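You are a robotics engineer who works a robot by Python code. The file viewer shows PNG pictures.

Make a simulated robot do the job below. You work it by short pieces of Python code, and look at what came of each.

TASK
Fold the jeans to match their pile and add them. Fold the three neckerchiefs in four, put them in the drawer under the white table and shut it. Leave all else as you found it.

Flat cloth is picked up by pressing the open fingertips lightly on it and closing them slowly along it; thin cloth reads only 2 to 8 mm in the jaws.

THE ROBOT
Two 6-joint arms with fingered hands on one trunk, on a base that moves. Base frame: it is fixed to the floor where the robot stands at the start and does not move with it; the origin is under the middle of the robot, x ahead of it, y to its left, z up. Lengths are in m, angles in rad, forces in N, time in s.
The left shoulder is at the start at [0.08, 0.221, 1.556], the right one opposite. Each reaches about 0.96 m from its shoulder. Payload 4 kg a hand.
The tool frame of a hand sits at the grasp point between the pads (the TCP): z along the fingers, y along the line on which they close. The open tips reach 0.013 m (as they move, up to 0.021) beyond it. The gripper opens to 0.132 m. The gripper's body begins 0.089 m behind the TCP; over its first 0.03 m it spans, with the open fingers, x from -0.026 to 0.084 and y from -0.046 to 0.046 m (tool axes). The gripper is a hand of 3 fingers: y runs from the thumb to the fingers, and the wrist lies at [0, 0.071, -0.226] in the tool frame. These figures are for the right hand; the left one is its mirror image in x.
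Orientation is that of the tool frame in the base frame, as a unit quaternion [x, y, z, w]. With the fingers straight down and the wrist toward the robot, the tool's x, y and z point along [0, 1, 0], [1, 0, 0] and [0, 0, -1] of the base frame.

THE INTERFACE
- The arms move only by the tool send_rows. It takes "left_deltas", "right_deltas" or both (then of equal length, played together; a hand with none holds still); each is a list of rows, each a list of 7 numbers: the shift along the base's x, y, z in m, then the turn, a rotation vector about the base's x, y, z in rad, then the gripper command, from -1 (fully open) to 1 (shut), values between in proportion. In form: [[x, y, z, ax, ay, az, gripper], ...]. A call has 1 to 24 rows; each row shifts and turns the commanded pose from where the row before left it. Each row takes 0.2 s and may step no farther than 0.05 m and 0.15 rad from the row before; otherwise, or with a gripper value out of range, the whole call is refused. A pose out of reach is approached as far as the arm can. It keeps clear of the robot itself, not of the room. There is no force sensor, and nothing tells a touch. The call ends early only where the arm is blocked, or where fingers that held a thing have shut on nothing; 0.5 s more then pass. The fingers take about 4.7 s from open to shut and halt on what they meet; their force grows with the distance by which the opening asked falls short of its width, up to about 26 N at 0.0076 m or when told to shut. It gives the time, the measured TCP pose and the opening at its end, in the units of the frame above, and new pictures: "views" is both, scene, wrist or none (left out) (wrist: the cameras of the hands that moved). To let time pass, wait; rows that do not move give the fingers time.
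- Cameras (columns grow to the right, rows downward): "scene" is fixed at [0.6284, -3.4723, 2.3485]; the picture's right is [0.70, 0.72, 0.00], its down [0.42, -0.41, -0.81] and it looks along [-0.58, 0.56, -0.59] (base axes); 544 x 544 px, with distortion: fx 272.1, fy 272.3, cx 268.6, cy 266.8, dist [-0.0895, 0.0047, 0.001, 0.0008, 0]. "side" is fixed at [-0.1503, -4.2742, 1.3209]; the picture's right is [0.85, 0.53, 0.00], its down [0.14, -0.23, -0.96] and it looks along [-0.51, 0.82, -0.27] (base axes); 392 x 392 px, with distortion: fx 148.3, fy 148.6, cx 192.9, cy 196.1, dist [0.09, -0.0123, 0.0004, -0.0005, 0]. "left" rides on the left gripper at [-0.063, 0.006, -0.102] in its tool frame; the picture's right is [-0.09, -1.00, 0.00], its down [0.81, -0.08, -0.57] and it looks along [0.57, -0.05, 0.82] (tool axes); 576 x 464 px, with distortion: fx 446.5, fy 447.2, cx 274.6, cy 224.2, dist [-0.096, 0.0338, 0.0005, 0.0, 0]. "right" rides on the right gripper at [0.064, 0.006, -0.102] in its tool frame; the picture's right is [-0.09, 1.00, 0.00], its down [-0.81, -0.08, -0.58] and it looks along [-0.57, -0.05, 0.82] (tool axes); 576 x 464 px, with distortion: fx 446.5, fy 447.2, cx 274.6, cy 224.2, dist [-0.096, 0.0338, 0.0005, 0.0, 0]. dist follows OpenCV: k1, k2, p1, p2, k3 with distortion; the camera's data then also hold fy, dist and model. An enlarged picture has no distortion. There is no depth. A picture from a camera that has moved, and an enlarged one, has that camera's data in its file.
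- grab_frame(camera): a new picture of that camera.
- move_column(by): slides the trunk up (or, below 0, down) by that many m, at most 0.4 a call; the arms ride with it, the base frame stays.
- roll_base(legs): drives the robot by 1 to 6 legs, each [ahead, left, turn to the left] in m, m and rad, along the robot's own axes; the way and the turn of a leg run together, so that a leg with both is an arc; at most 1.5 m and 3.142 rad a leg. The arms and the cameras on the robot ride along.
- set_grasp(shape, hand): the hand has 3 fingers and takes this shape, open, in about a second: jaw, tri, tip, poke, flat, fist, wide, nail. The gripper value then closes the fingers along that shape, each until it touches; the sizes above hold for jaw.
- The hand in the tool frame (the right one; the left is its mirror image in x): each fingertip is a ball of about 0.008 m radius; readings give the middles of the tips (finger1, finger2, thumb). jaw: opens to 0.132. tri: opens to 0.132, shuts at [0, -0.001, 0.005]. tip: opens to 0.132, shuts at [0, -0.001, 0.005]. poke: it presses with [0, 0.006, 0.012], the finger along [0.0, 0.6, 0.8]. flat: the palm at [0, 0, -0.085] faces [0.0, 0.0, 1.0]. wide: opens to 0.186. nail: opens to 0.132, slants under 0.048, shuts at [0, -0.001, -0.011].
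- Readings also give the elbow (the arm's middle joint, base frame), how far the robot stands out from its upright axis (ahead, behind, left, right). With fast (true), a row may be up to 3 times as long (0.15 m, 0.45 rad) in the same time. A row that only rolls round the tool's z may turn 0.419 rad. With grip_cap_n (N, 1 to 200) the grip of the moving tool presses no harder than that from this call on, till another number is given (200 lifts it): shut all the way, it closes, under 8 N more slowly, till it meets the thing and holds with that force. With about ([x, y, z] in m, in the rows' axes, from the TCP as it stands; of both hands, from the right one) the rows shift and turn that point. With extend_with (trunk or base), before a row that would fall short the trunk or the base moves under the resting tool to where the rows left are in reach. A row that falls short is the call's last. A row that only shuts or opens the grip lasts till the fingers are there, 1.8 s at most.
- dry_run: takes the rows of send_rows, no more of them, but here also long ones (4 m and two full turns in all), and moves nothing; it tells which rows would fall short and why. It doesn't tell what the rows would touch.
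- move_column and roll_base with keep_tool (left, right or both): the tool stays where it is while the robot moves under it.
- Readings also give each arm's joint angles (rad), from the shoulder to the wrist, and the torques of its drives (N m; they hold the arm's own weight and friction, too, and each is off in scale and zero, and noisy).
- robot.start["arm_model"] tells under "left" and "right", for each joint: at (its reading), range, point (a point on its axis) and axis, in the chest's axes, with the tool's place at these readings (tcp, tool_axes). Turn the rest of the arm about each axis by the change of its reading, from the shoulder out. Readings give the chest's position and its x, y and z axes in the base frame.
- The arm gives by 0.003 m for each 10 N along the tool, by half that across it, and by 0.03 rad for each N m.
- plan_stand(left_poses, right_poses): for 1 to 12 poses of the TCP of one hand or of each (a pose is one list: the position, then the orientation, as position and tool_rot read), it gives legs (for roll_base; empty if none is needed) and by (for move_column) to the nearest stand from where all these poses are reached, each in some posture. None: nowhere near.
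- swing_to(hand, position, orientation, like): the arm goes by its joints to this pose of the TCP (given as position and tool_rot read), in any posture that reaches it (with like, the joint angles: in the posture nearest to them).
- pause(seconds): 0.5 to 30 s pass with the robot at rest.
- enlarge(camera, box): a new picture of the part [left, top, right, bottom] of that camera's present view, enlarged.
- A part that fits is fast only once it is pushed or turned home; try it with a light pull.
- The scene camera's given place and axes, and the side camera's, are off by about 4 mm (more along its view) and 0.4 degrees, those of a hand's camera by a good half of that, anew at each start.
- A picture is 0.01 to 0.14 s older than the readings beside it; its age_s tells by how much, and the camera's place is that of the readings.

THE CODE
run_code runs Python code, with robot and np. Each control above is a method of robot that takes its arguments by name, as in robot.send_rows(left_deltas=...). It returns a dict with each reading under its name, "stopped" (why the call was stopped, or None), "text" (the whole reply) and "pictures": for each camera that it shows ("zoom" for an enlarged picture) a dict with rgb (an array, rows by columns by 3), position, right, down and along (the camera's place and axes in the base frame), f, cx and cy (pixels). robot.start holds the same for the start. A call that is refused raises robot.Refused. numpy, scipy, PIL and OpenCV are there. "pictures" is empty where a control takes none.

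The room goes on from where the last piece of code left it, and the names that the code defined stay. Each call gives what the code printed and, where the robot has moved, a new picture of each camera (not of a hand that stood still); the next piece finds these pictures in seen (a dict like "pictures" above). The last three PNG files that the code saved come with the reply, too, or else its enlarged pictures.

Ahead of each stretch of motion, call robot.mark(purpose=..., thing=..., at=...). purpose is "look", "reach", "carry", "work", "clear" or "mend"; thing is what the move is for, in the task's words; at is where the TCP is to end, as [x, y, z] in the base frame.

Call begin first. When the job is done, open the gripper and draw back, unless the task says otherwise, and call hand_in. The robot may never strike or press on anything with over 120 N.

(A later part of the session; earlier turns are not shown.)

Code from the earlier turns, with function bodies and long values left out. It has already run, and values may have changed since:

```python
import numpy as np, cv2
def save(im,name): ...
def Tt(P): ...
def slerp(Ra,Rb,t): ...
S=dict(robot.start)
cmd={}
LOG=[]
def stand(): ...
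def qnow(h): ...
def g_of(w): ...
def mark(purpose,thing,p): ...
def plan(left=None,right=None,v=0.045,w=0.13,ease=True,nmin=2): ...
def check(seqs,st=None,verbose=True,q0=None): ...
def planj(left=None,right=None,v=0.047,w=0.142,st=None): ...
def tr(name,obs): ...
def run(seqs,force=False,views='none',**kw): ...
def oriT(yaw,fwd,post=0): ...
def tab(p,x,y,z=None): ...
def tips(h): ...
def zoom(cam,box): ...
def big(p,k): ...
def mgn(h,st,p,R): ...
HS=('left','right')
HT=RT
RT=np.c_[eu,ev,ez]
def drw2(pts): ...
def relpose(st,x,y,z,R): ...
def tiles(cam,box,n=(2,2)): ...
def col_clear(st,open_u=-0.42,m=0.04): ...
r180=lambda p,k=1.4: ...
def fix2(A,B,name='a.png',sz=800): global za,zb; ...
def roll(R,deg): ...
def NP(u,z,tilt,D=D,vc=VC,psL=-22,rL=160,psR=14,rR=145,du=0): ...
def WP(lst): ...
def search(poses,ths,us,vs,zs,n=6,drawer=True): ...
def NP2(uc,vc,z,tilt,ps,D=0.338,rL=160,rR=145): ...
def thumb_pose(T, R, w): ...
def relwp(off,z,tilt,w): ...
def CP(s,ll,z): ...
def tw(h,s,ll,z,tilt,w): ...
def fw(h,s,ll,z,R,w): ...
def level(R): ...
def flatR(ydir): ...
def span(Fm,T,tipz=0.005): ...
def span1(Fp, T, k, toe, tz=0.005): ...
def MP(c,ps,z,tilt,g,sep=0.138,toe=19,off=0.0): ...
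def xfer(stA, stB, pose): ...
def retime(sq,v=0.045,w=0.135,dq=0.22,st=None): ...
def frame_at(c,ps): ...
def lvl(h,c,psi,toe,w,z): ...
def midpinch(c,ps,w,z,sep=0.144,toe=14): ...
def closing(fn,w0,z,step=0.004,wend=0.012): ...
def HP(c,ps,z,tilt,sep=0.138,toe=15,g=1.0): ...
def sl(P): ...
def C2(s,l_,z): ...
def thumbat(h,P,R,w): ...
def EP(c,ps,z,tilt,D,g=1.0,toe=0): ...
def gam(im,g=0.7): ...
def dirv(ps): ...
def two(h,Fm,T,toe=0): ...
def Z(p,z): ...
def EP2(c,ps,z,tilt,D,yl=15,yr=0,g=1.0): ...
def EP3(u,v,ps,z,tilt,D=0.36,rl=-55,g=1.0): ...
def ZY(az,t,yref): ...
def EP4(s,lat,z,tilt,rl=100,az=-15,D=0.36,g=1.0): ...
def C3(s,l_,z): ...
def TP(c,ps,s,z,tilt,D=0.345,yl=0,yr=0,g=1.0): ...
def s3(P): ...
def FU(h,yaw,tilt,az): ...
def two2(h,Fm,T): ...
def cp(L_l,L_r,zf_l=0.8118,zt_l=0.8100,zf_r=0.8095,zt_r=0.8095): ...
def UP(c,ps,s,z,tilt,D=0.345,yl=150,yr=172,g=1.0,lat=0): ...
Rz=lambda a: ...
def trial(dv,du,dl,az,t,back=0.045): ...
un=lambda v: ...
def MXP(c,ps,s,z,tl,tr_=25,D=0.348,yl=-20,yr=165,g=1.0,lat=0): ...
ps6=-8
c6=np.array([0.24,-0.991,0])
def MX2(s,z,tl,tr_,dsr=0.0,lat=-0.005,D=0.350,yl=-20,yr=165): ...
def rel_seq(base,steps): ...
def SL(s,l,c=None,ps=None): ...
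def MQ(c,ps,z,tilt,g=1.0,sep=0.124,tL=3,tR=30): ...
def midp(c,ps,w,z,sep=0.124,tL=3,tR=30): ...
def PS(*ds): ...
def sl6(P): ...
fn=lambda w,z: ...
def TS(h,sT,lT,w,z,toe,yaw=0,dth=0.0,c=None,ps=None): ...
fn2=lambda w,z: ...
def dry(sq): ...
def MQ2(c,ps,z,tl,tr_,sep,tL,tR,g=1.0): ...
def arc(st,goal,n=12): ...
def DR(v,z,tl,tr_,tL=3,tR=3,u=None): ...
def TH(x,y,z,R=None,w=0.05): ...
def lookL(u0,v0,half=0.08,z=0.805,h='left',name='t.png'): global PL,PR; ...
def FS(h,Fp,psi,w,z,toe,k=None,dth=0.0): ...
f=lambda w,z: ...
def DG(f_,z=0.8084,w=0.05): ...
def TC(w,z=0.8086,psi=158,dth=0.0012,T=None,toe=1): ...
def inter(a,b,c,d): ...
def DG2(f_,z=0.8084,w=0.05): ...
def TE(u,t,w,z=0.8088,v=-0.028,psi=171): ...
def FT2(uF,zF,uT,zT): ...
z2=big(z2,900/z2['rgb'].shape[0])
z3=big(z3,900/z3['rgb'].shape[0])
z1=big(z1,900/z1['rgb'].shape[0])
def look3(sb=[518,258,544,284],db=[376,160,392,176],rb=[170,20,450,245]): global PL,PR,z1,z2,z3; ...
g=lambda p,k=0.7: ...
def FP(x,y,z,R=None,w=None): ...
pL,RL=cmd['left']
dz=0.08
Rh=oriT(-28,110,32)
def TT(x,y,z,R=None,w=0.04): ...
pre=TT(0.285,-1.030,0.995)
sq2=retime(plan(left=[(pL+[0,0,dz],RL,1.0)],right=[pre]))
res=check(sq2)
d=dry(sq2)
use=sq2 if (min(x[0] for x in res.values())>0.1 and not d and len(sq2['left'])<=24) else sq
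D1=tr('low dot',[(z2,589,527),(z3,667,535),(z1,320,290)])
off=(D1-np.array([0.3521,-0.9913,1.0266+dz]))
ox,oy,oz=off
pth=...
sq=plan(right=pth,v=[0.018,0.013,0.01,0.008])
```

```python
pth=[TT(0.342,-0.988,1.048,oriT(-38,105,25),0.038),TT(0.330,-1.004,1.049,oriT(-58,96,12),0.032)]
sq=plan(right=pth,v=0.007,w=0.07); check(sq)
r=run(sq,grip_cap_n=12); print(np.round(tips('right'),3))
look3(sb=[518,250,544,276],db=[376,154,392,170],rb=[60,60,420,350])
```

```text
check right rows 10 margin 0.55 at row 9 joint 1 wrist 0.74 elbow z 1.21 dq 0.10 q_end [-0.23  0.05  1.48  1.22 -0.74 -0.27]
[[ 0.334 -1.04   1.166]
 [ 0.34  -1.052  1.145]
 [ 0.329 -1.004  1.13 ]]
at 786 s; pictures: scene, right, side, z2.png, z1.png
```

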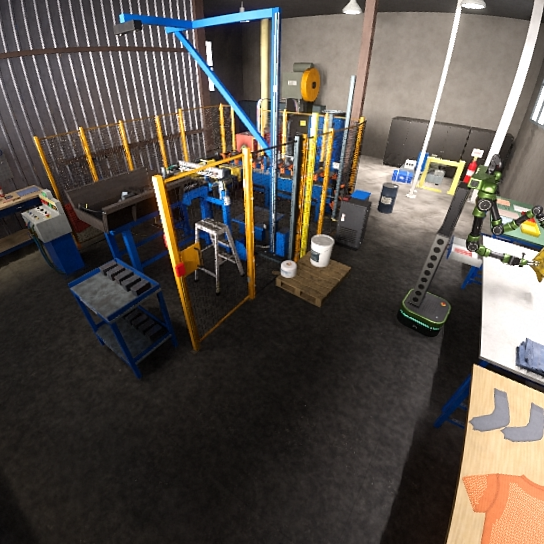

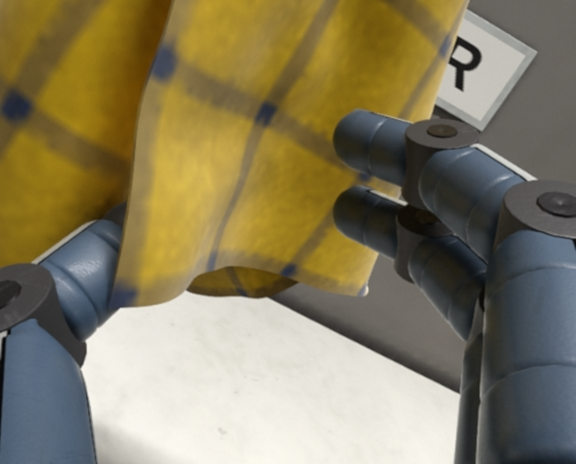

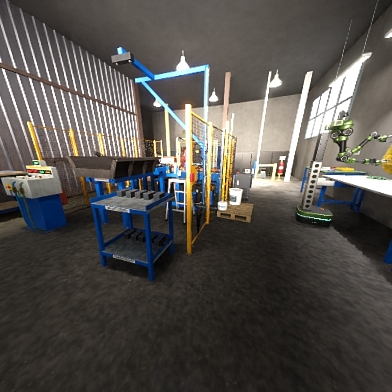

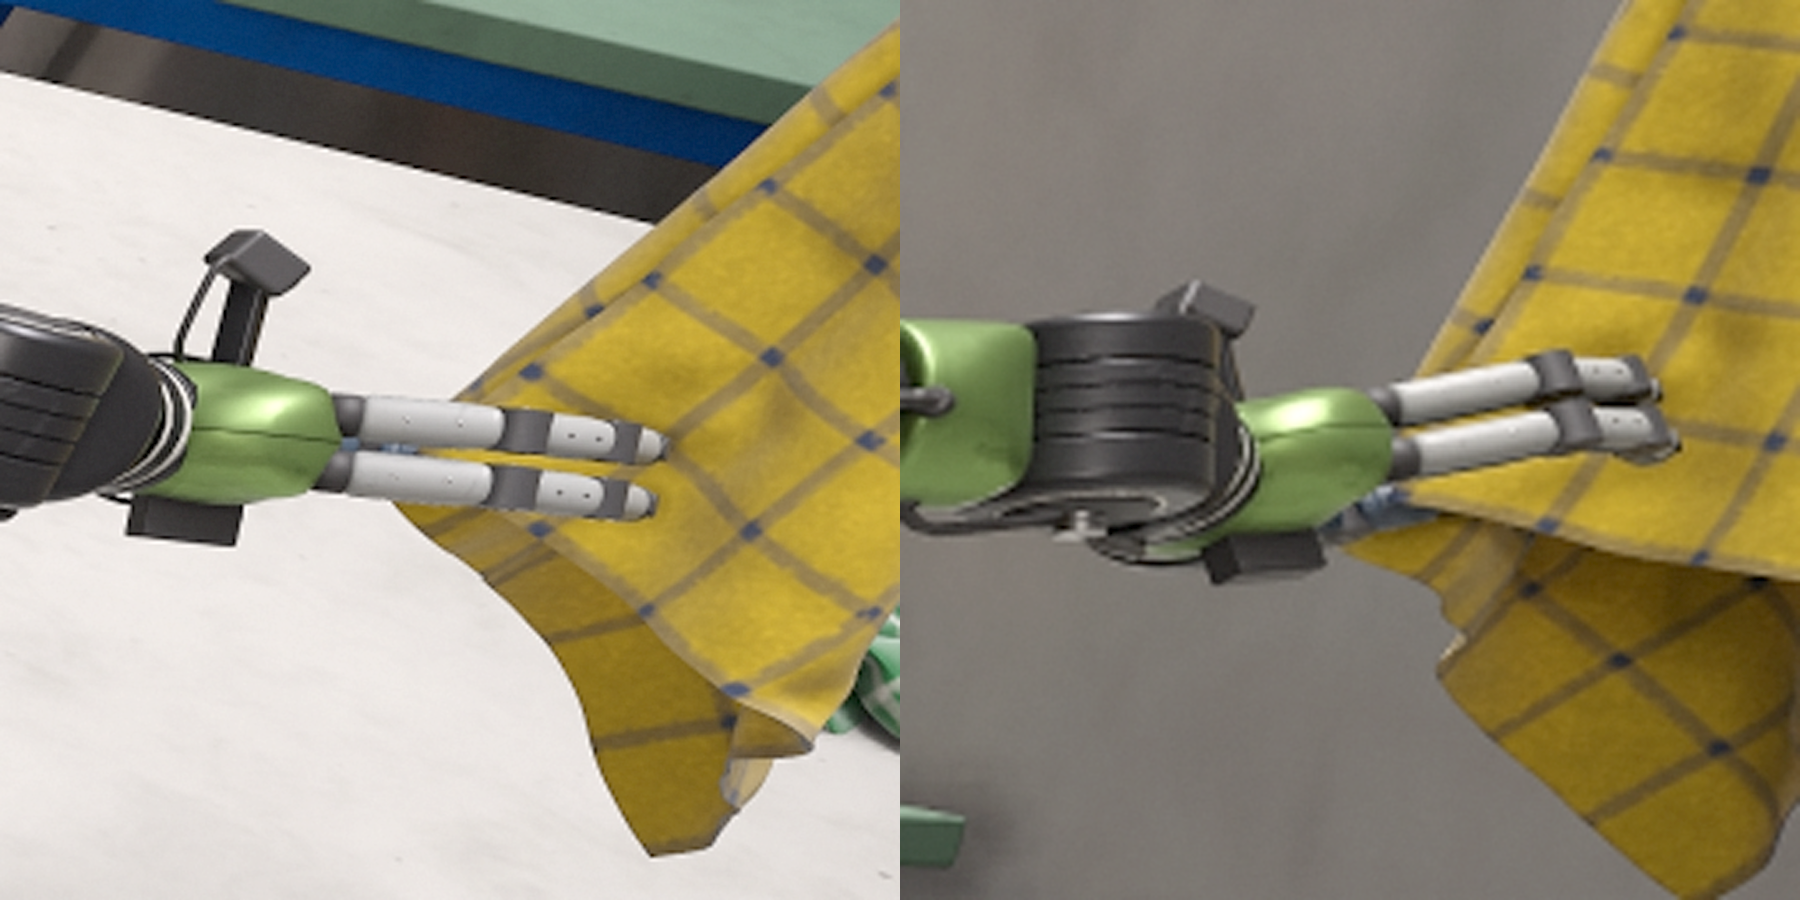

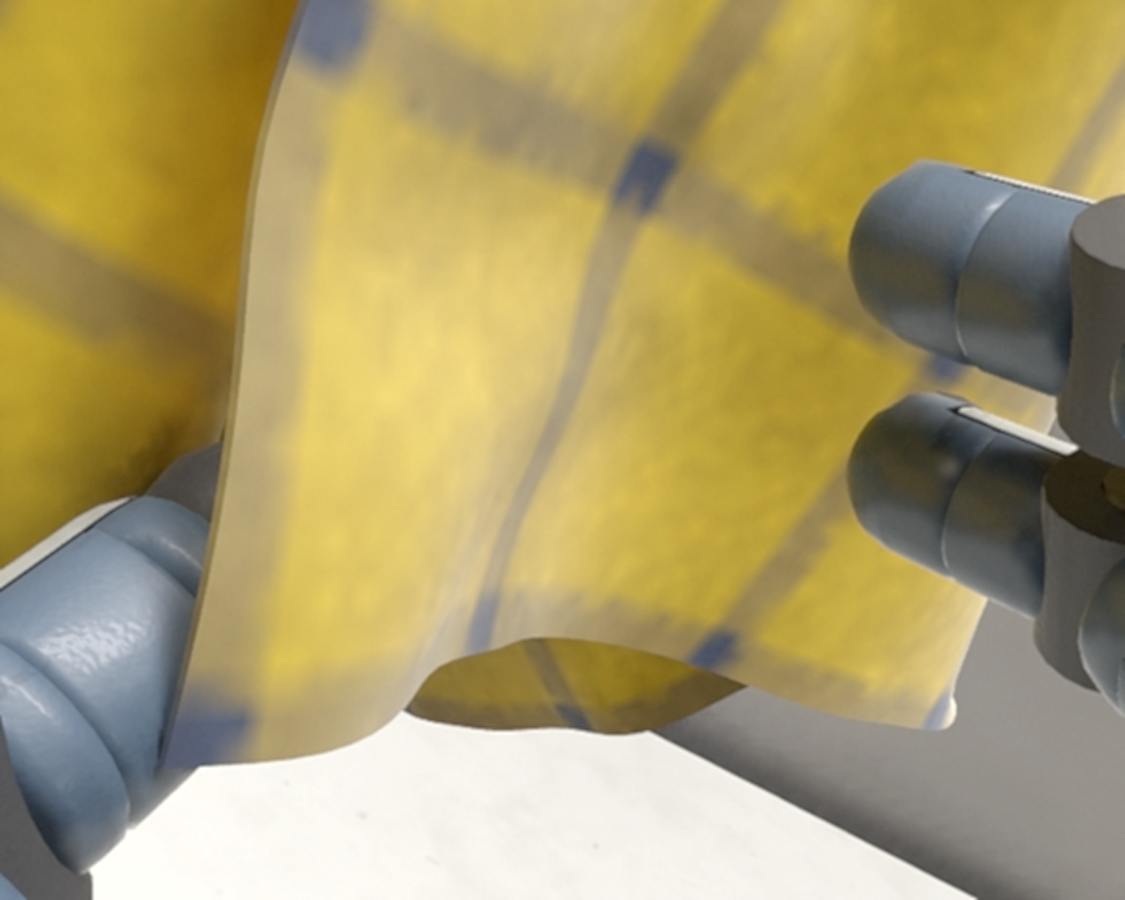

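```python
U1=tr('up dot',[(z2,527,368),(z1,305,15)])
D1=tr('low dot',[(z2,536,535),(z3,648,531),(z1,478,652)])
K=tr('corner',[(z3,497,500),(z1,162,767)])
C0=Tt(z1['position']); dirn=tab(z1,162,767,1.0)-C0; dirn/=np.linalg.norm(dirn)
for t in np.arange(0.07,0.125,0.006):
    P=C0+t*dirn; print(P.round(4),np.linalg.norm(P-U1).round(4),np.linalg.norm(P-D1).round(4))
print(np.round(tips('right'),3))
```

```text
up dot [ 0.3019 -0.9922  1.1677] [0.0009, 0.0009]
low dot [ 0.3306 -1.0198  1.1105] [0.0011, 0.0011, 0.0001]
corner [ 0.2885 -1.0049  1.12  ] [0.0007, 0.0007]
[ 0.2666 -1.0096  1.1404] 0.048 0.0713
[ 0.2709 -1.0086  1.1363] 0.0472 0.066
[ 0.2751 -1.0077  1.1321] 0.0472 0.0607
[ 0.2794 -1.0067  1.128 ] 0.0479 0.0557
[ 0.2836 -1.0057  1.1239] 0.0494 0.0508
[ 0.2879 -1.0047  1.1198] 0.0515 0.0462
[ 0.2921 -1.0037  1.1157] 0.0542 0.042
[ 0.2964 -1.0028  1.1116] 0.0574 0.0382
[ 0.3006 -1.0018  1.1074] 0.061 0.0351
[ 0.3049 -1.0008  1.1033] 0.065 0.0327
[[ 0.334 -1.04   1.166]
 [ 0.34  -1.052  1.145]
 [ 0.329 -1.004  1.13 ]]
at 786 s; pictures: none, as the robot has not moved
```

```python
Rc=oriT(-68,92,3)
pth=[TT(0.311,-0.999,1.049,Rc,0.026)]
sq=plan(right=pth,v=0.006,w=0.06); check(sq)
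r=run(sq,grip_cap_n=12); print(np.round(tips('right'),3))
look3(sb=[518,250,544,276],db=[376,154,392,170],rb=[60,60,420,350])
```

```text
check right rows 5 margin 0.48 at row 4 joint 1 wrist 0.54 elbow z 1.20 dq 0.07 q_end [-0.33 -0.02  1.56  1.19 -0.54 -0.  ]
[[ 0.311 -1.036  1.157]
 [ 0.312 -1.044  1.135]
 [ 0.309 -1.     1.13 ]]
at 788 s; pictures: scene, right, side, z2.png, z1.png
```

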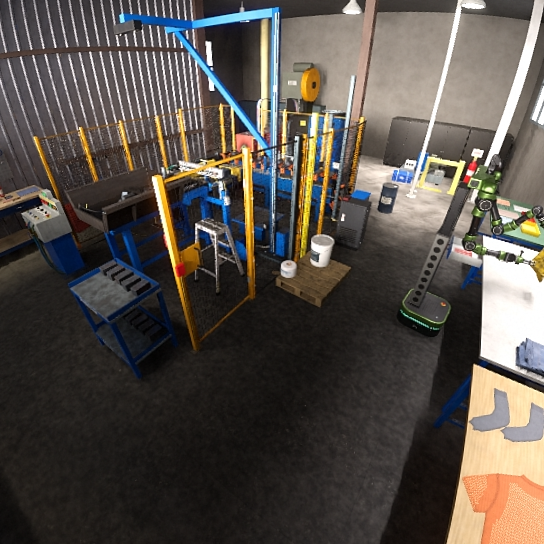

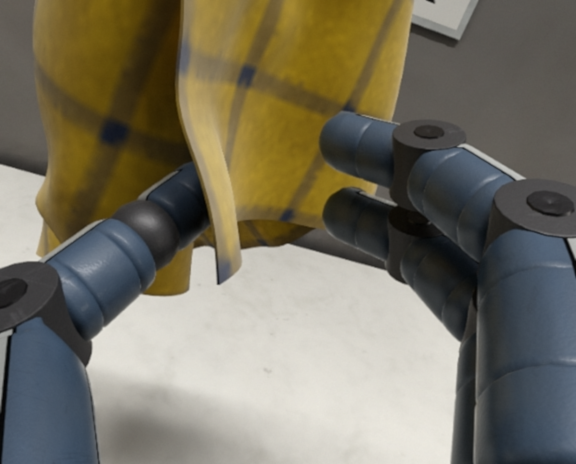

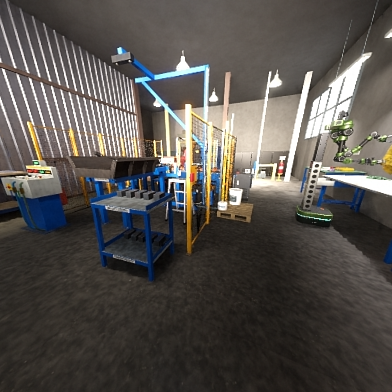

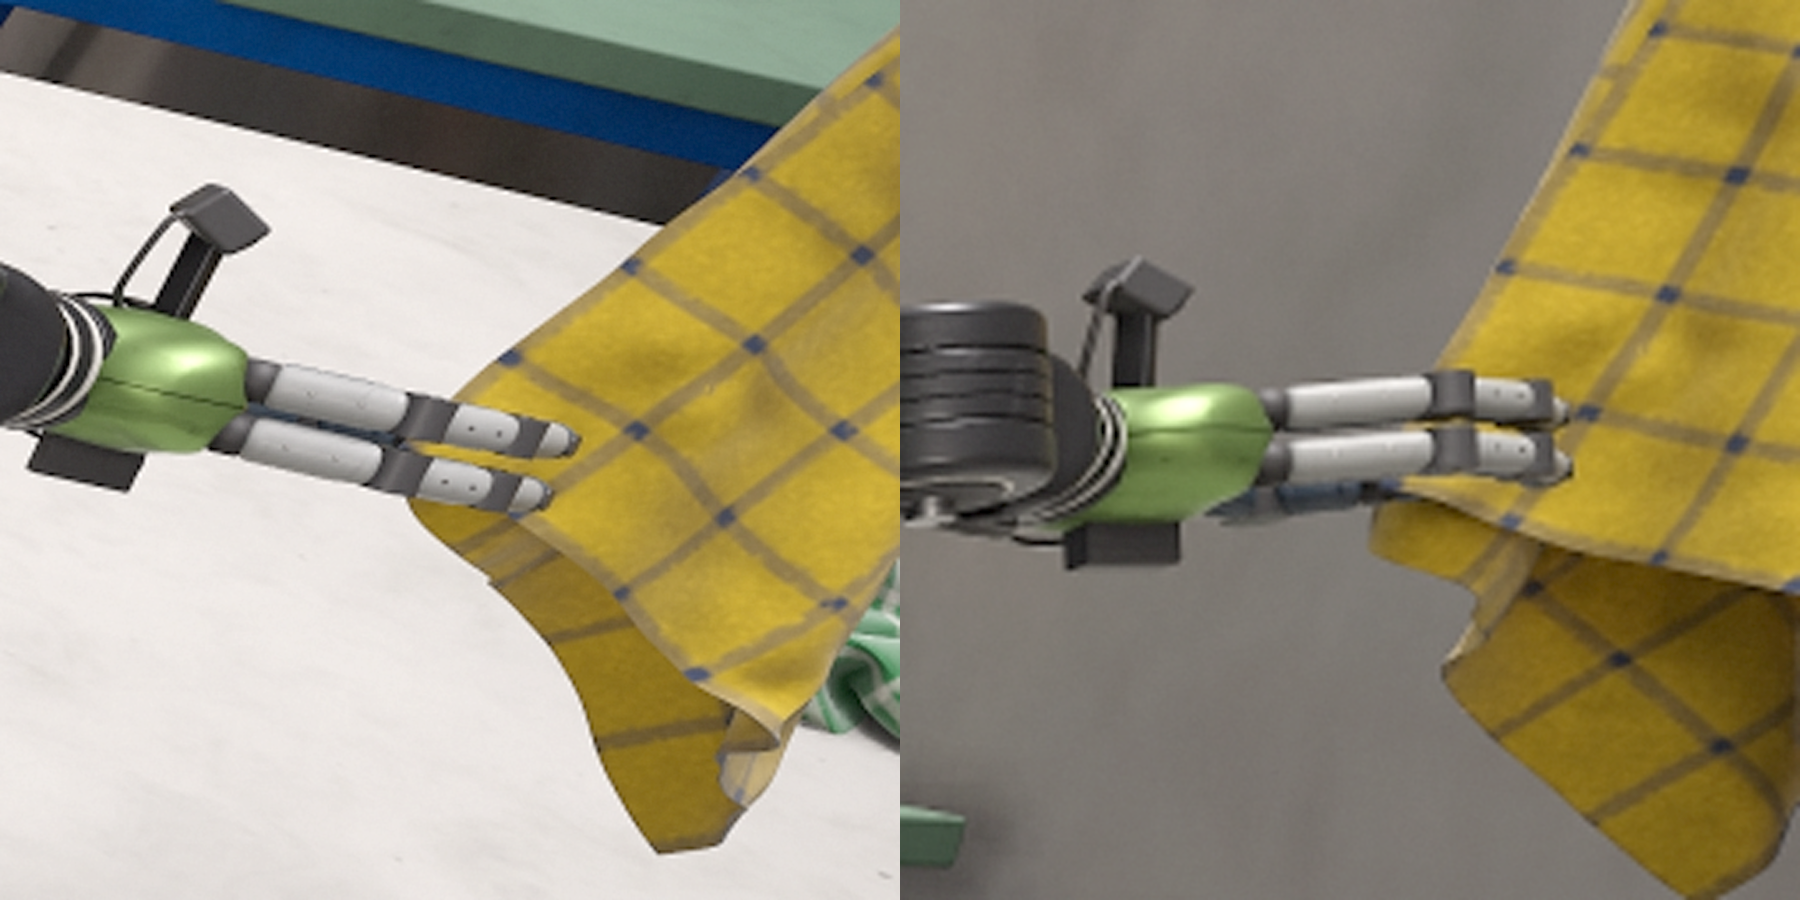

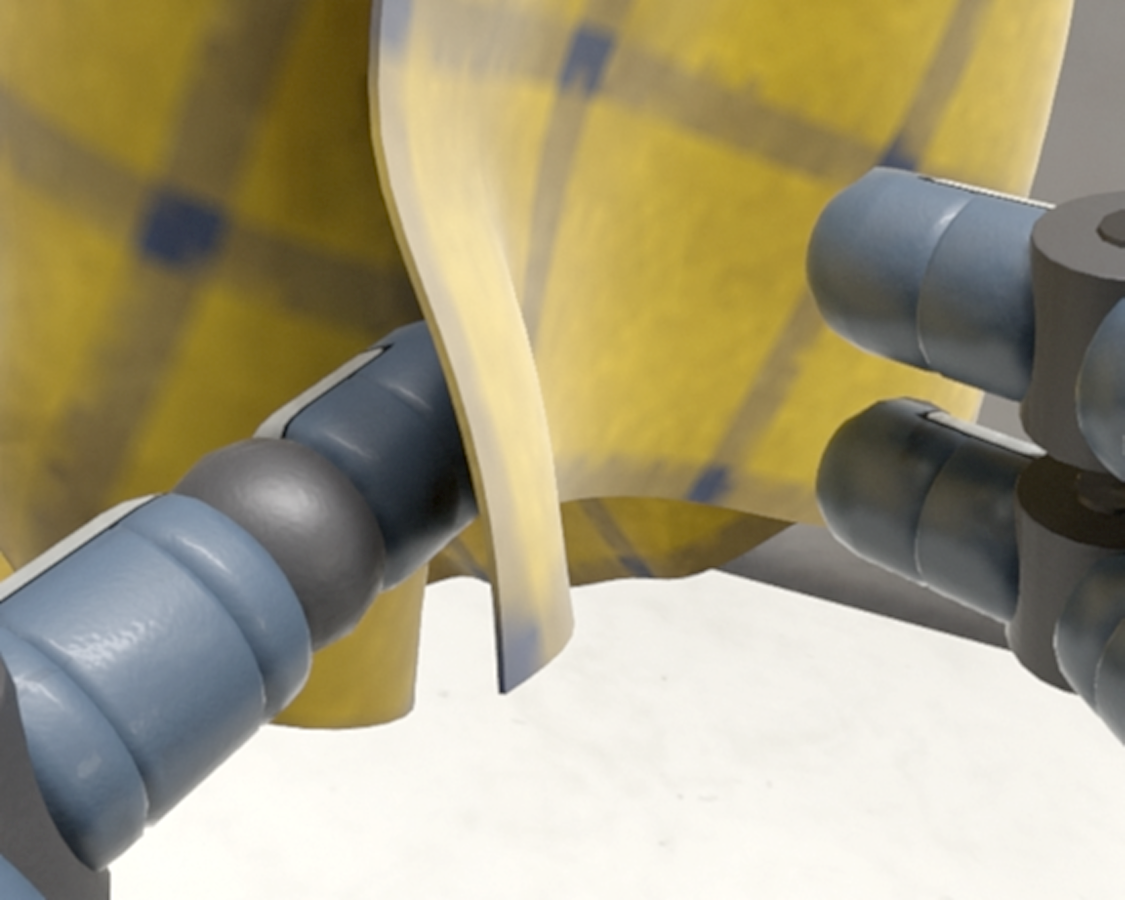

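```python
U1=tr('up dot',[(z2,503,354),(z1,378,25)])
D1=tr('low dot',[(z3,610,527),(z2,510,519)])
K=tr('corner',[(z3,488,488),(z1,502,692)])
C0=Tt(z1['position']); dirn=tab(z1,502,692,1.0)-C0; dirn/=np.linalg.norm(dirn)
for t in np.arange(0.085,0.125,0.005):
    P=C0+t*dirn; print(P.round(4),np.linalg.norm(P-U1).round(4),np.linalg.norm(P-D1).round(4))
T=tips('right')[2]; e1=un(U1-K); e2=un(D1-K); print(T,(T-K)@e1,(T-K)@e2,e1,e2)
```

```text
up dot [ 0.2931 -0.9904  1.1699] [0.0014, 0.0014]
low dot [ 0.3229 -1.0118  1.1111] [0.0008, 0.0008]
corner [ 0.2816 -1.011   1.1255] [0.0003, 0.0003]
[ 0.2654 -1.0101  1.1393] 0.0458 0.064
[ 0.2692 -1.0103  1.136 ] 0.0461 0.0592
[ 0.2729 -1.0105  1.1327] 0.0469 0.0544
[ 0.2767 -1.0107  1.1294] 0.0482 0.0497
[ 0.2805 -1.0109  1.1261] 0.05 0.045
[ 0.2842 -1.011   1.1228] 0.0522 0.0404
[ 0.288  -1.0112  1.1195] 0.0548 0.0359
[ 0.2917 -1.0114  1.1162] 0.0577 0.0316
[ 0.30853062 -1.00015928  1.12963731] 0.014274989807111973 0.023880496112376377 [0.22918514 0.40851484 0.88350993] [ 0.94432449 -0.017924   -0.328527  ]
at 788 s; pictures: none, as the robot has not moved
```

```python
rows=[TT(0.3075,-0.998,1.052,Rc,0.026),TT(0.304,-0.997,1.054,Rc,0.022),TT(0.303,-0.997,1.054,Rc,0.016),TT(0.303,-0.997,1.054,Rc,0.012)]
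e=TT(0.303,-0.997,1.054,Rc,0.004); rows+=[(e[0],e[1],1.0)]*3
r=run({'right':rows},grip_cap_n=12); print(S['right_grip_width'],np.round(tips('right'),3))
look3(sb=[518,250,544,276],db=[376,154,392,170],rb=[120,60,440,320])
```

```text
0.0 [[ 0.303 -1.01   1.152]
 [ 0.305 -1.017  1.13 ]
 [ 0.303 -1.002  1.136]]
at 791 s; pictures: scene, right, side, z2.png, z1.png
```

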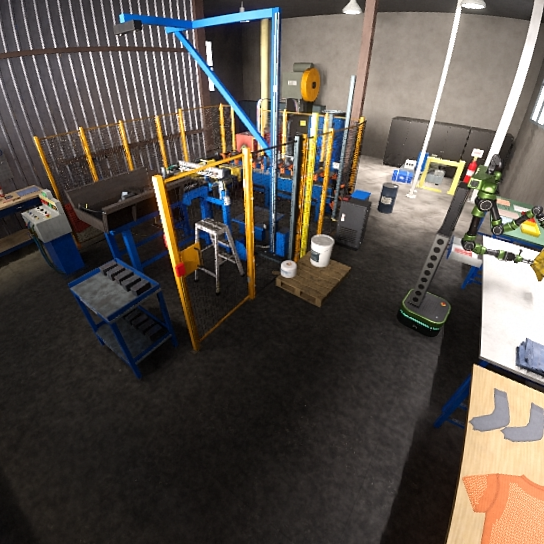

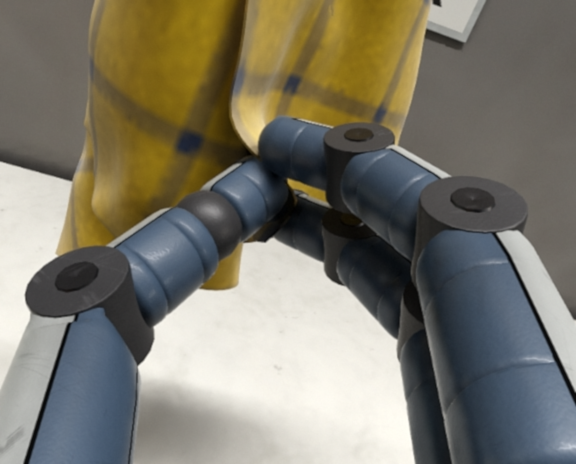

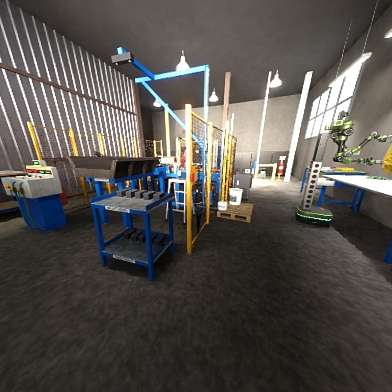

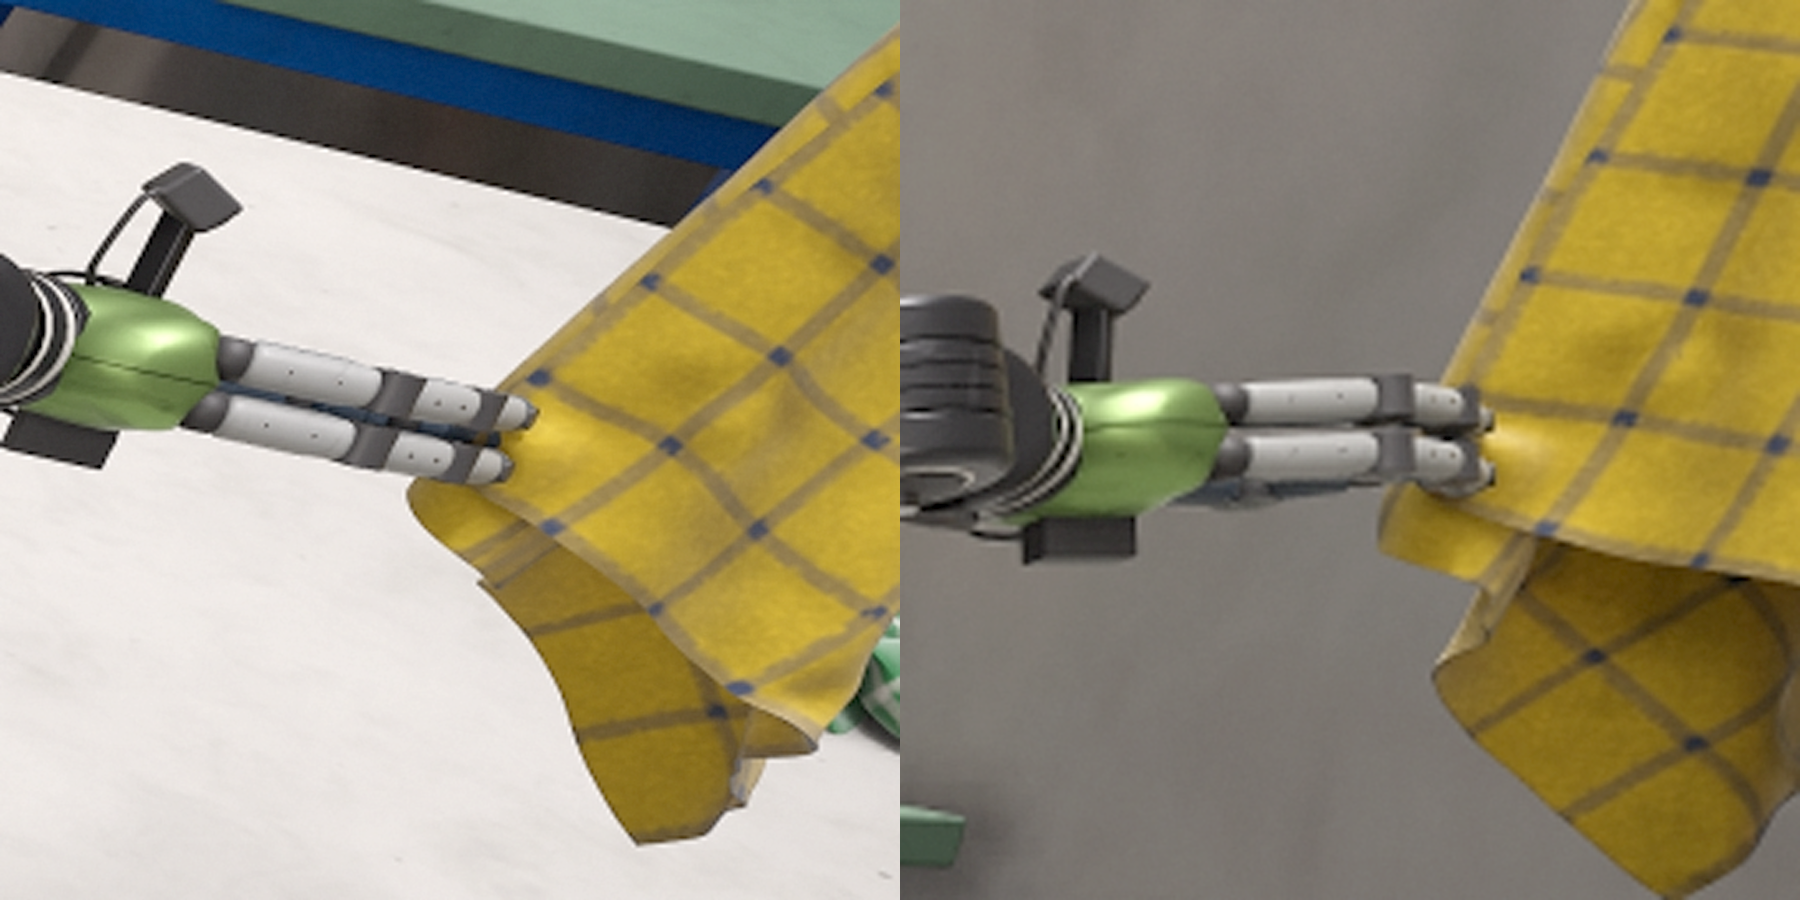

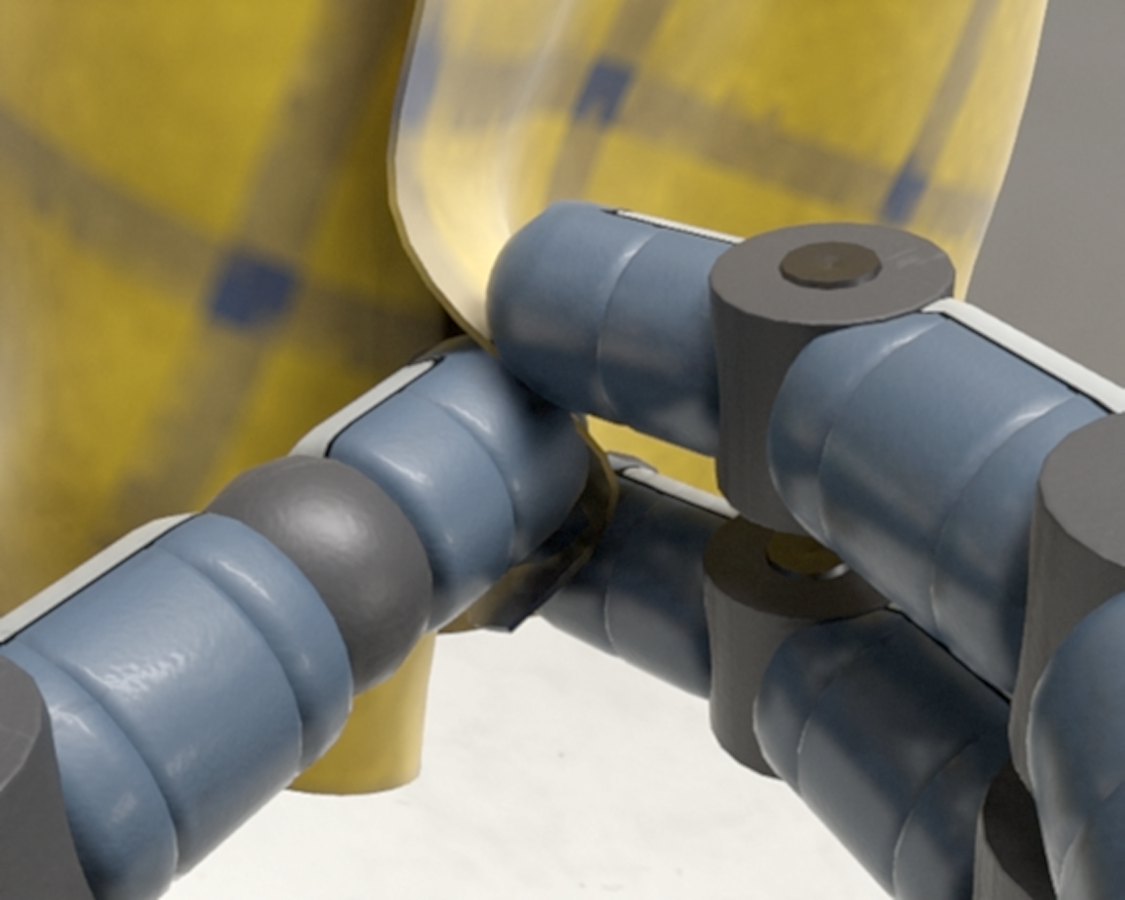

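```python
import inspect, linecache
print(stand()); print(S['left_grip_width'],S['right_grip_width'])
```

```text
(np.float64(-0.32928234958014035), np.float64(-0.9397466330107186), np.float64(-0.1352364627549462), 1.5778)
0.0043 0.0
at 791 s; pictures: none, as the robot has not moved
```

```python
print(HT is RT)
print(tips('right'),tips('left'))
look3()
```

```text
False
[array([ 0.30324854, -1.00957117,  1.15229882]), array([ 0.30501191, -1.01706895,  1.12993626]), array([ 0.30257738, -1.00247069,  1.13633189])] [array([ 0.37064676, -0.98825404,  1.47094499]), array([ 0.38047175, -0.96689133,  1.47186379]), array([ 0.37289732, -0.97598913,  1.45912141])]
at 791 s; pictures: z2.png, z1.png
```

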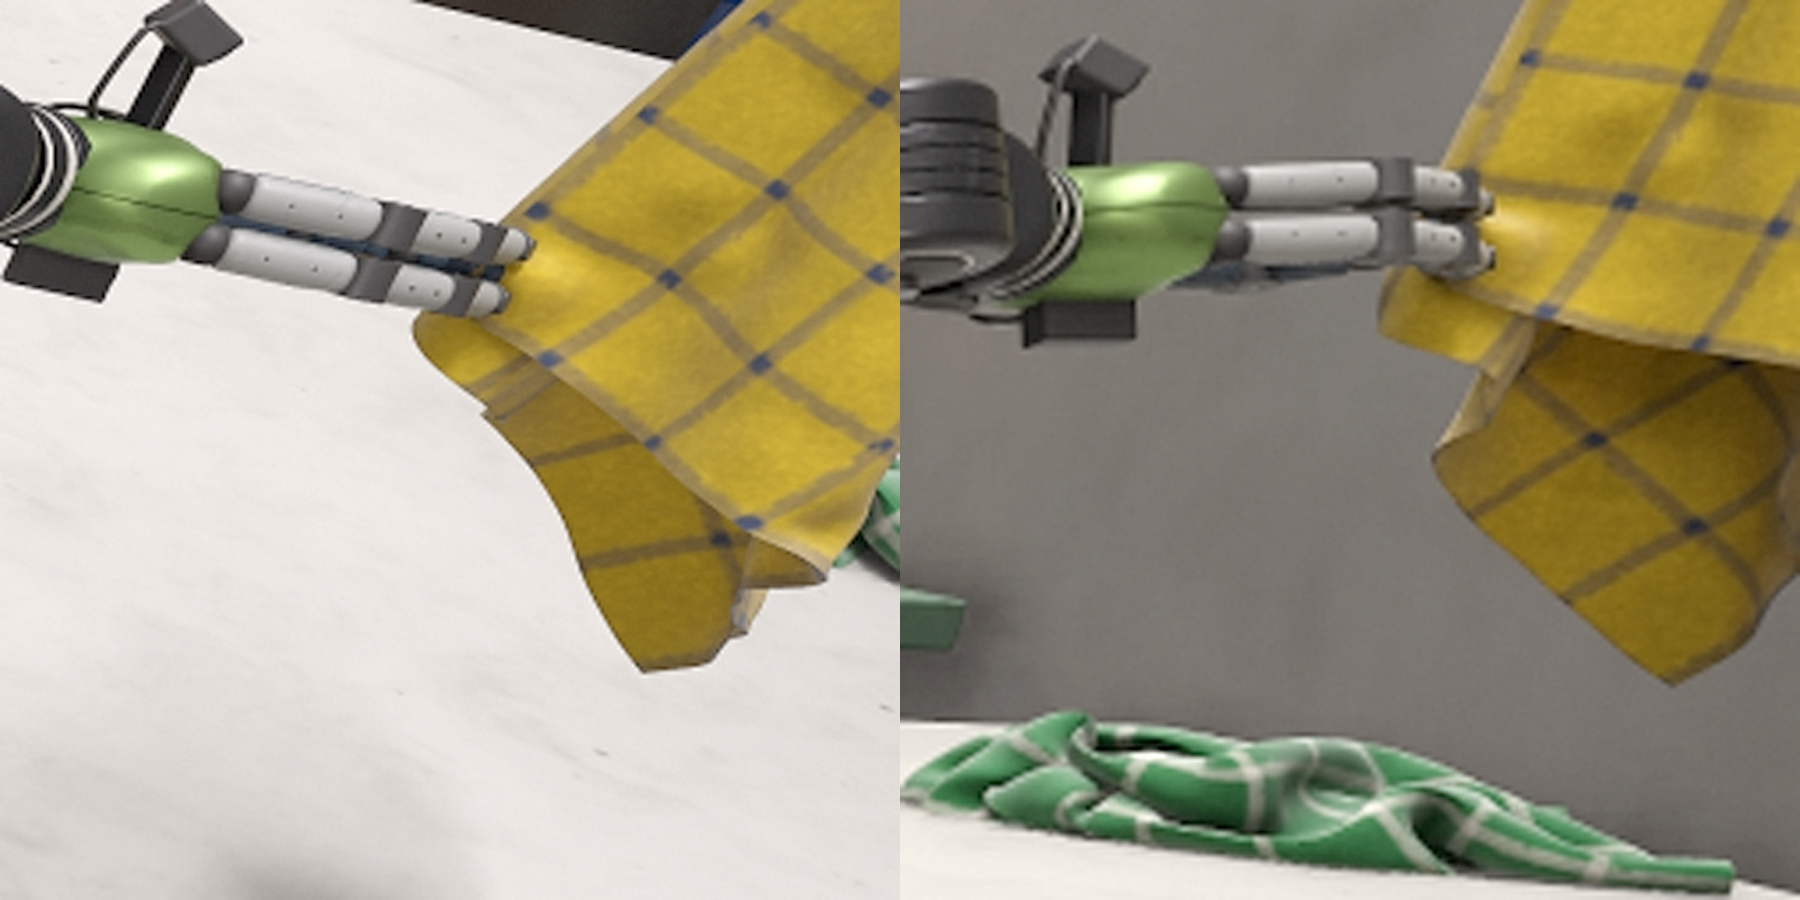

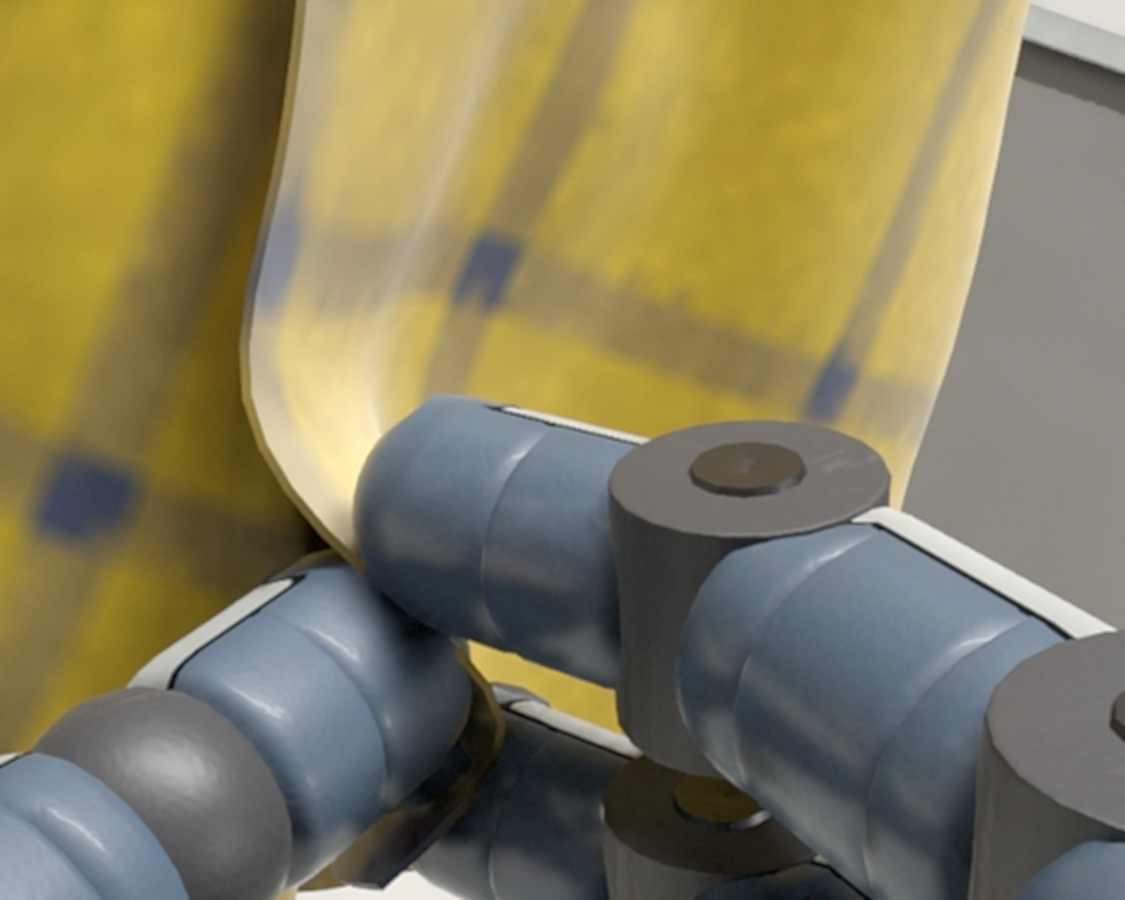

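```python
print(np.round(S['right_fingertips'],4),np.round(S['left_fingertips'],4))
for h in HS:
    t=np.array(S[h+'_fingertips']); print(h,np.linalg.norm(t[0]-t[2]),np.linalg.norm(t[1]-t[2]))
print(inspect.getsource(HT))
print([ (round(l.get('time',0),1),l.get('right_grip_width'),np.round(l.get('right_fingertips'),4).tolist()) for l in LOG[-4:]])
ks=sorted([k for k in linecache.cache if k.startswith('code')],key=lambda s:int(s[4:]) if s[4:].isdigit() else -1)
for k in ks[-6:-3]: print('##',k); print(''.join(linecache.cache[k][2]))
z2=zoom('scene',[526,262,536,272]); z3=zoom('side',[382,161,390,169]); save(np.hstack([g(big(z2,900/z2['rgb'].shape[0])),g(big(z3,900/z3['rgb'].shape[0]))]),'z2.png')
```

```text
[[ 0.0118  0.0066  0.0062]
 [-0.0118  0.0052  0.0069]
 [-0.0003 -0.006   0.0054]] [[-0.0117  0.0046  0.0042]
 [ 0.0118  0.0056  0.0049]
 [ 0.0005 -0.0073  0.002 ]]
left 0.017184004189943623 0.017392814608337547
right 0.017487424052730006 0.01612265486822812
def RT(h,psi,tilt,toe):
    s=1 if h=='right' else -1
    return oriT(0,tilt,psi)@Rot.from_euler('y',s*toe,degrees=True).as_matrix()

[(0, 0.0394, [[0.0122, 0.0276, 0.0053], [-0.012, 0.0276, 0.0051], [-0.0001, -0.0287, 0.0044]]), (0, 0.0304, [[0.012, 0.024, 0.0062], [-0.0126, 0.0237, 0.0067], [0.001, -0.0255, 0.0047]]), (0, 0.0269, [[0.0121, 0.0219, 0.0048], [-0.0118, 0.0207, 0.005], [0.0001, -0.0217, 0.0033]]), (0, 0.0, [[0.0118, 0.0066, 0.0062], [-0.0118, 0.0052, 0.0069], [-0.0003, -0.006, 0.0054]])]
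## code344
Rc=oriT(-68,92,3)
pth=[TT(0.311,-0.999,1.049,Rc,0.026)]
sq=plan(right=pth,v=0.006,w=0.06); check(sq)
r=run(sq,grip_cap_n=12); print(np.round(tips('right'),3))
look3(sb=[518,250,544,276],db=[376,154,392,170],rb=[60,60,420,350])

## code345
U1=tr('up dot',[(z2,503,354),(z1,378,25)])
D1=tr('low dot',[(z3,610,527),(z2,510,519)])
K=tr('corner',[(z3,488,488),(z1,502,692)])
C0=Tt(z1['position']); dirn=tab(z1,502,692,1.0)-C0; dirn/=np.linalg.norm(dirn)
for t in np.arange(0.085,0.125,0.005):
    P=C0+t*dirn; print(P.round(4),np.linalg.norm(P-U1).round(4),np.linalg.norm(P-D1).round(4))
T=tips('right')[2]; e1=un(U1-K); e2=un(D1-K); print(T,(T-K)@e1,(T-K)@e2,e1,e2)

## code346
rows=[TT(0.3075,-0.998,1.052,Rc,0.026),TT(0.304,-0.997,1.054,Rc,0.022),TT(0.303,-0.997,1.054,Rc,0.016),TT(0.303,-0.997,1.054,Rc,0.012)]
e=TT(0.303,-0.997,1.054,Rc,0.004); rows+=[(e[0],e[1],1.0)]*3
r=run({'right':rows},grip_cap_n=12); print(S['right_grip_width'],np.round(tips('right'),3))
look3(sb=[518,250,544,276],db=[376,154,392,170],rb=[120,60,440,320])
at 791 s; pictures: z2.png
```

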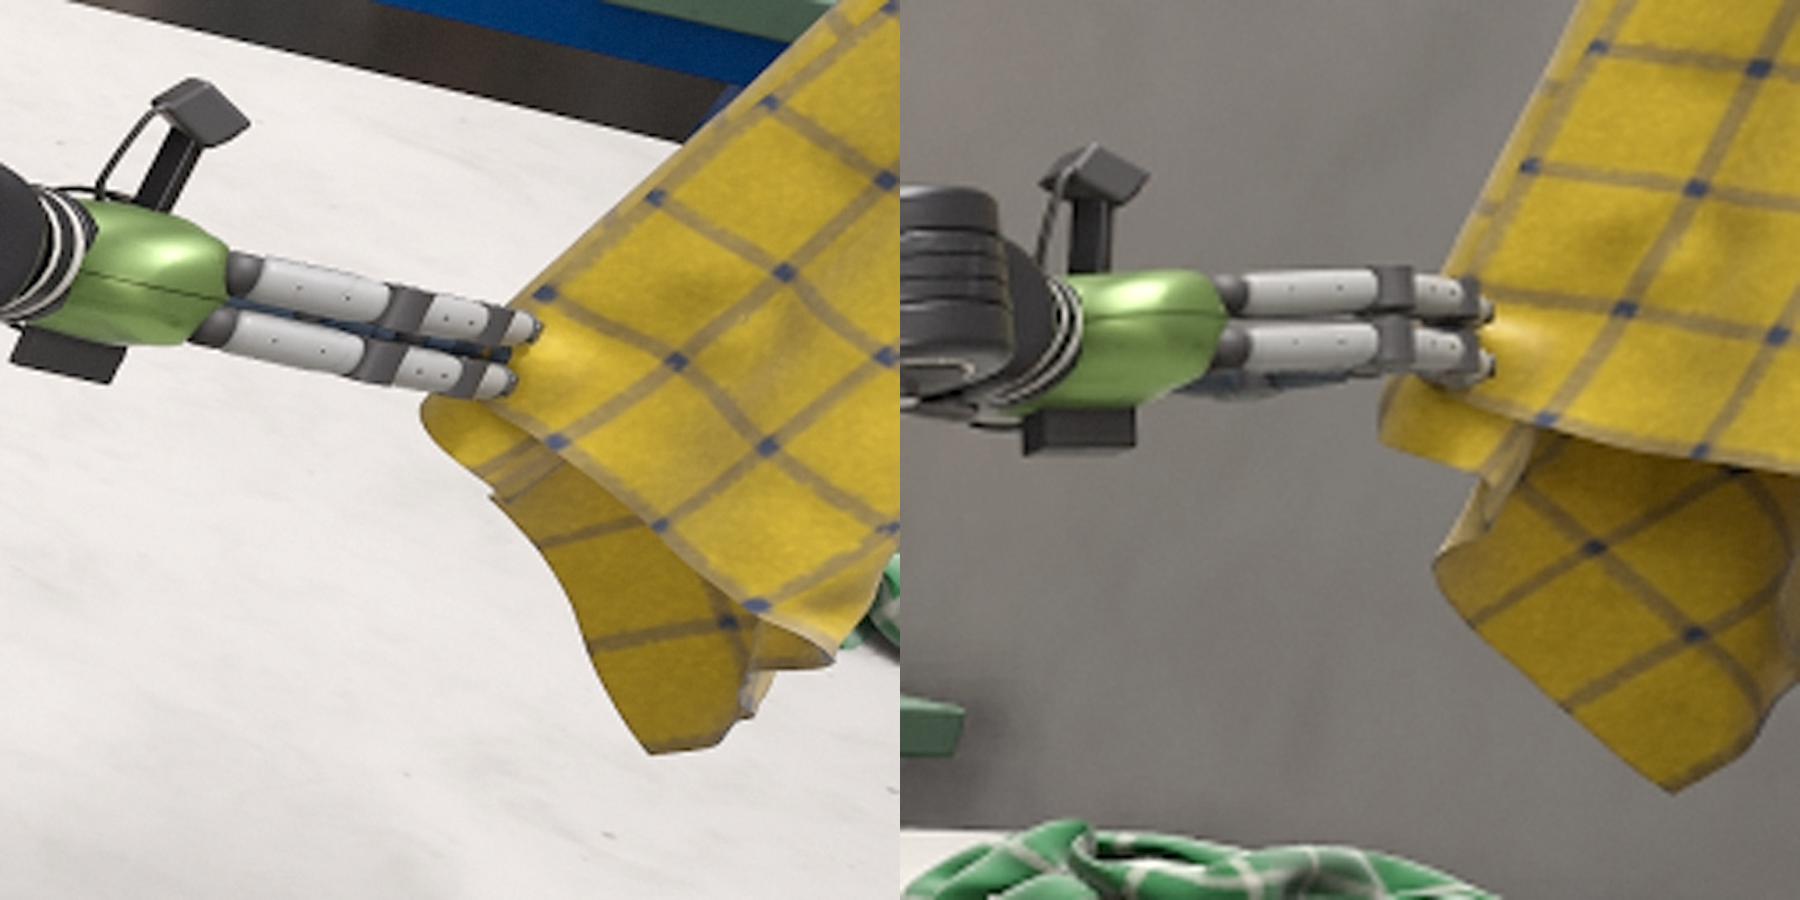

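```python
def MT(s,z,tl,D=0.348,y=20,lat=0.0,dsr=0.0,g=1.0,c=None,ps=None,tr_=None):
    c=c6 if c is None else c; ps=ps6 if ps is None else ps
    d_=dirv(ps); l_=dirv(ps+90); q=Z(np.array(c)+s*d_+lat*l_,z); tr_=tl if tr_ is None else tr_
    return {'left':(q+l_*D/2,HT('left',ps-y,tl,0),g),'right':(q-l_*D/2+dsr*d_,HT('right',ps+y,tr_,0),g)}
st=stand(); stF=(-0.28,-0.943,np.radians(-8),st[3])
def spread_path(e,n=6):
    a={h:cmd[h] for h in HS}; m0=(a['left'][0]+a['right'][0])/2; m1=(e['left'][0]+e['right'][0])/2
    d0=a['left'][0]-a['right'][0]; d1=e['left'][0]-e['right'][0]; L0,L1=np.linalg.norm(d0),np.linalg.norm(d1); an=np.arccos(d0@d1/L0/L1); out=[]
    for f in np.linspace(0,1,n+1)[1:]:
        d=(np.sin((1-f)*an)*d0/L0+np.sin(f*an)*d1/L1)/np.sin(an)*(L0+(L1-L0)*f**2); m=m0+(m1-m0)*f
        out.append({'left':(m+d/2,slerp(a['left'][1],e['left'][1],f),1.0),'right':(m-d/2,slerp(a['right'][1],e['right'][1],f),1.0)})
    return out
for s in (-0.008,0.0,0.02,0.04):
    e=MT(s,1.215,86); print(s,[round(float(mgn(h,st,*e[h][:2])[0]),2) for h in HS],[round(float(mgn(h,stF,*e[h][:2])[0]),2) for h in HS])
for s,z,t in [(-0.008,1.20,85),(0.025,1.175,79),(0.06,1.14,72),(0.11,1.08,61),(0.16,1.02,51),(0.205,0.968,45),(0.24,0.96,55),(0.185,0.917,43),(0.122,0.865,31),(0.068,0.827,23)]:
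    e=MT(s,z,t); print(s,z,t,[round(float(mgn(h,st,*e[h][:2])[0]),2) for h in HS],[round(float(mgn(h,stF,*e[h][:2])[0]),2) for h in HS])
e=MT(-0.008,1.215,86,D=0.345)
pth=spread_path(e); sq=plan(**WP(pth),v=0.025,w=0.1); check(sq); print(dry(sq))
for k in range(0,len(sq['left']),2): print(k,sq['left'][k][0].round(3),sq['right'][k][0].round(3),np.linalg.norm(sq['left'][k][0]-sq['right'][k][0]).round(3))
```

```text
-0.008 [0.27, 0.25] [0.13, 0.11]
0.0 [0.29, 0.27] [0.15, 0.13]
0.02 [0.34, 0.32] [0.21, 0.19]
0.04 [0.4, 0.38] [0.26, 0.25]
-0.008 1.2 85 [0.26, 0.24] [0.12, 0.1]
0.025 1.175 79 [0.38, 0.36] [0.24, 0.23]
0.06 1.14 72 [0.5, 0.48] [0.36, 0.35]
0.11 1.08 61 [0.56, 0.57] [0.53, 0.54]
0.16 1.02 51 [0.6, 0.6] [0.53, 0.54]
0.205 0.968 45 [0.1, 0.12] [0.58, 0.58]
0.24 0.96 55 [-9.0, -9.0] [0.4, 0.4]
0.185 0.917 43 [-9.0, -9.0] [0.41, 0.4]
0.122 0.865 31 [-9.0, -9.0] [0.31, 0.28]
0.068 0.827 23 [-9.0, -9.0] [0.22, 0.17]
check left rows 15 margin 0.23 at row 0 joint 4 wrist 1.27 elbow z 1.20 dq 0.06 q_end [ 0.19 -0.23  2.2   0.4  -1.27 -0.53]
check right rows 15 margin 0.25 at row 14 joint 1 wrist 0.54 elbow z 1.20 dq 0.08 q_end [-0.   -0.25  2.21  0.26 -1.2  -0.34]
[]
0 [ 0.369 -0.965  1.46 ] [ 0.294 -1.017  1.136] 0.337
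2 [ 0.356 -0.929  1.436] [ 0.275 -1.053  1.133] 0.337
4 [ 0.341 -0.896  1.405] [ 0.258 -1.085  1.137] 0.338
6 [ 0.325 -0.869  1.369] [ 0.244 -1.112  1.148] 0.339
8 [ 0.308 -0.847  1.331] [ 0.232 -1.133  1.163] 0.34
10 [ 0.29  -0.832  1.29 ] [ 0.222 -1.149  1.18 ] 0.342
12 [ 0.271 -0.823  1.247] [ 0.214 -1.157  1.2  ] 0.343
14 [ 0.256 -0.819  1.215] [ 0.208 -1.161  1.215] 0.345
at 791 s; pictures: scene, side
```

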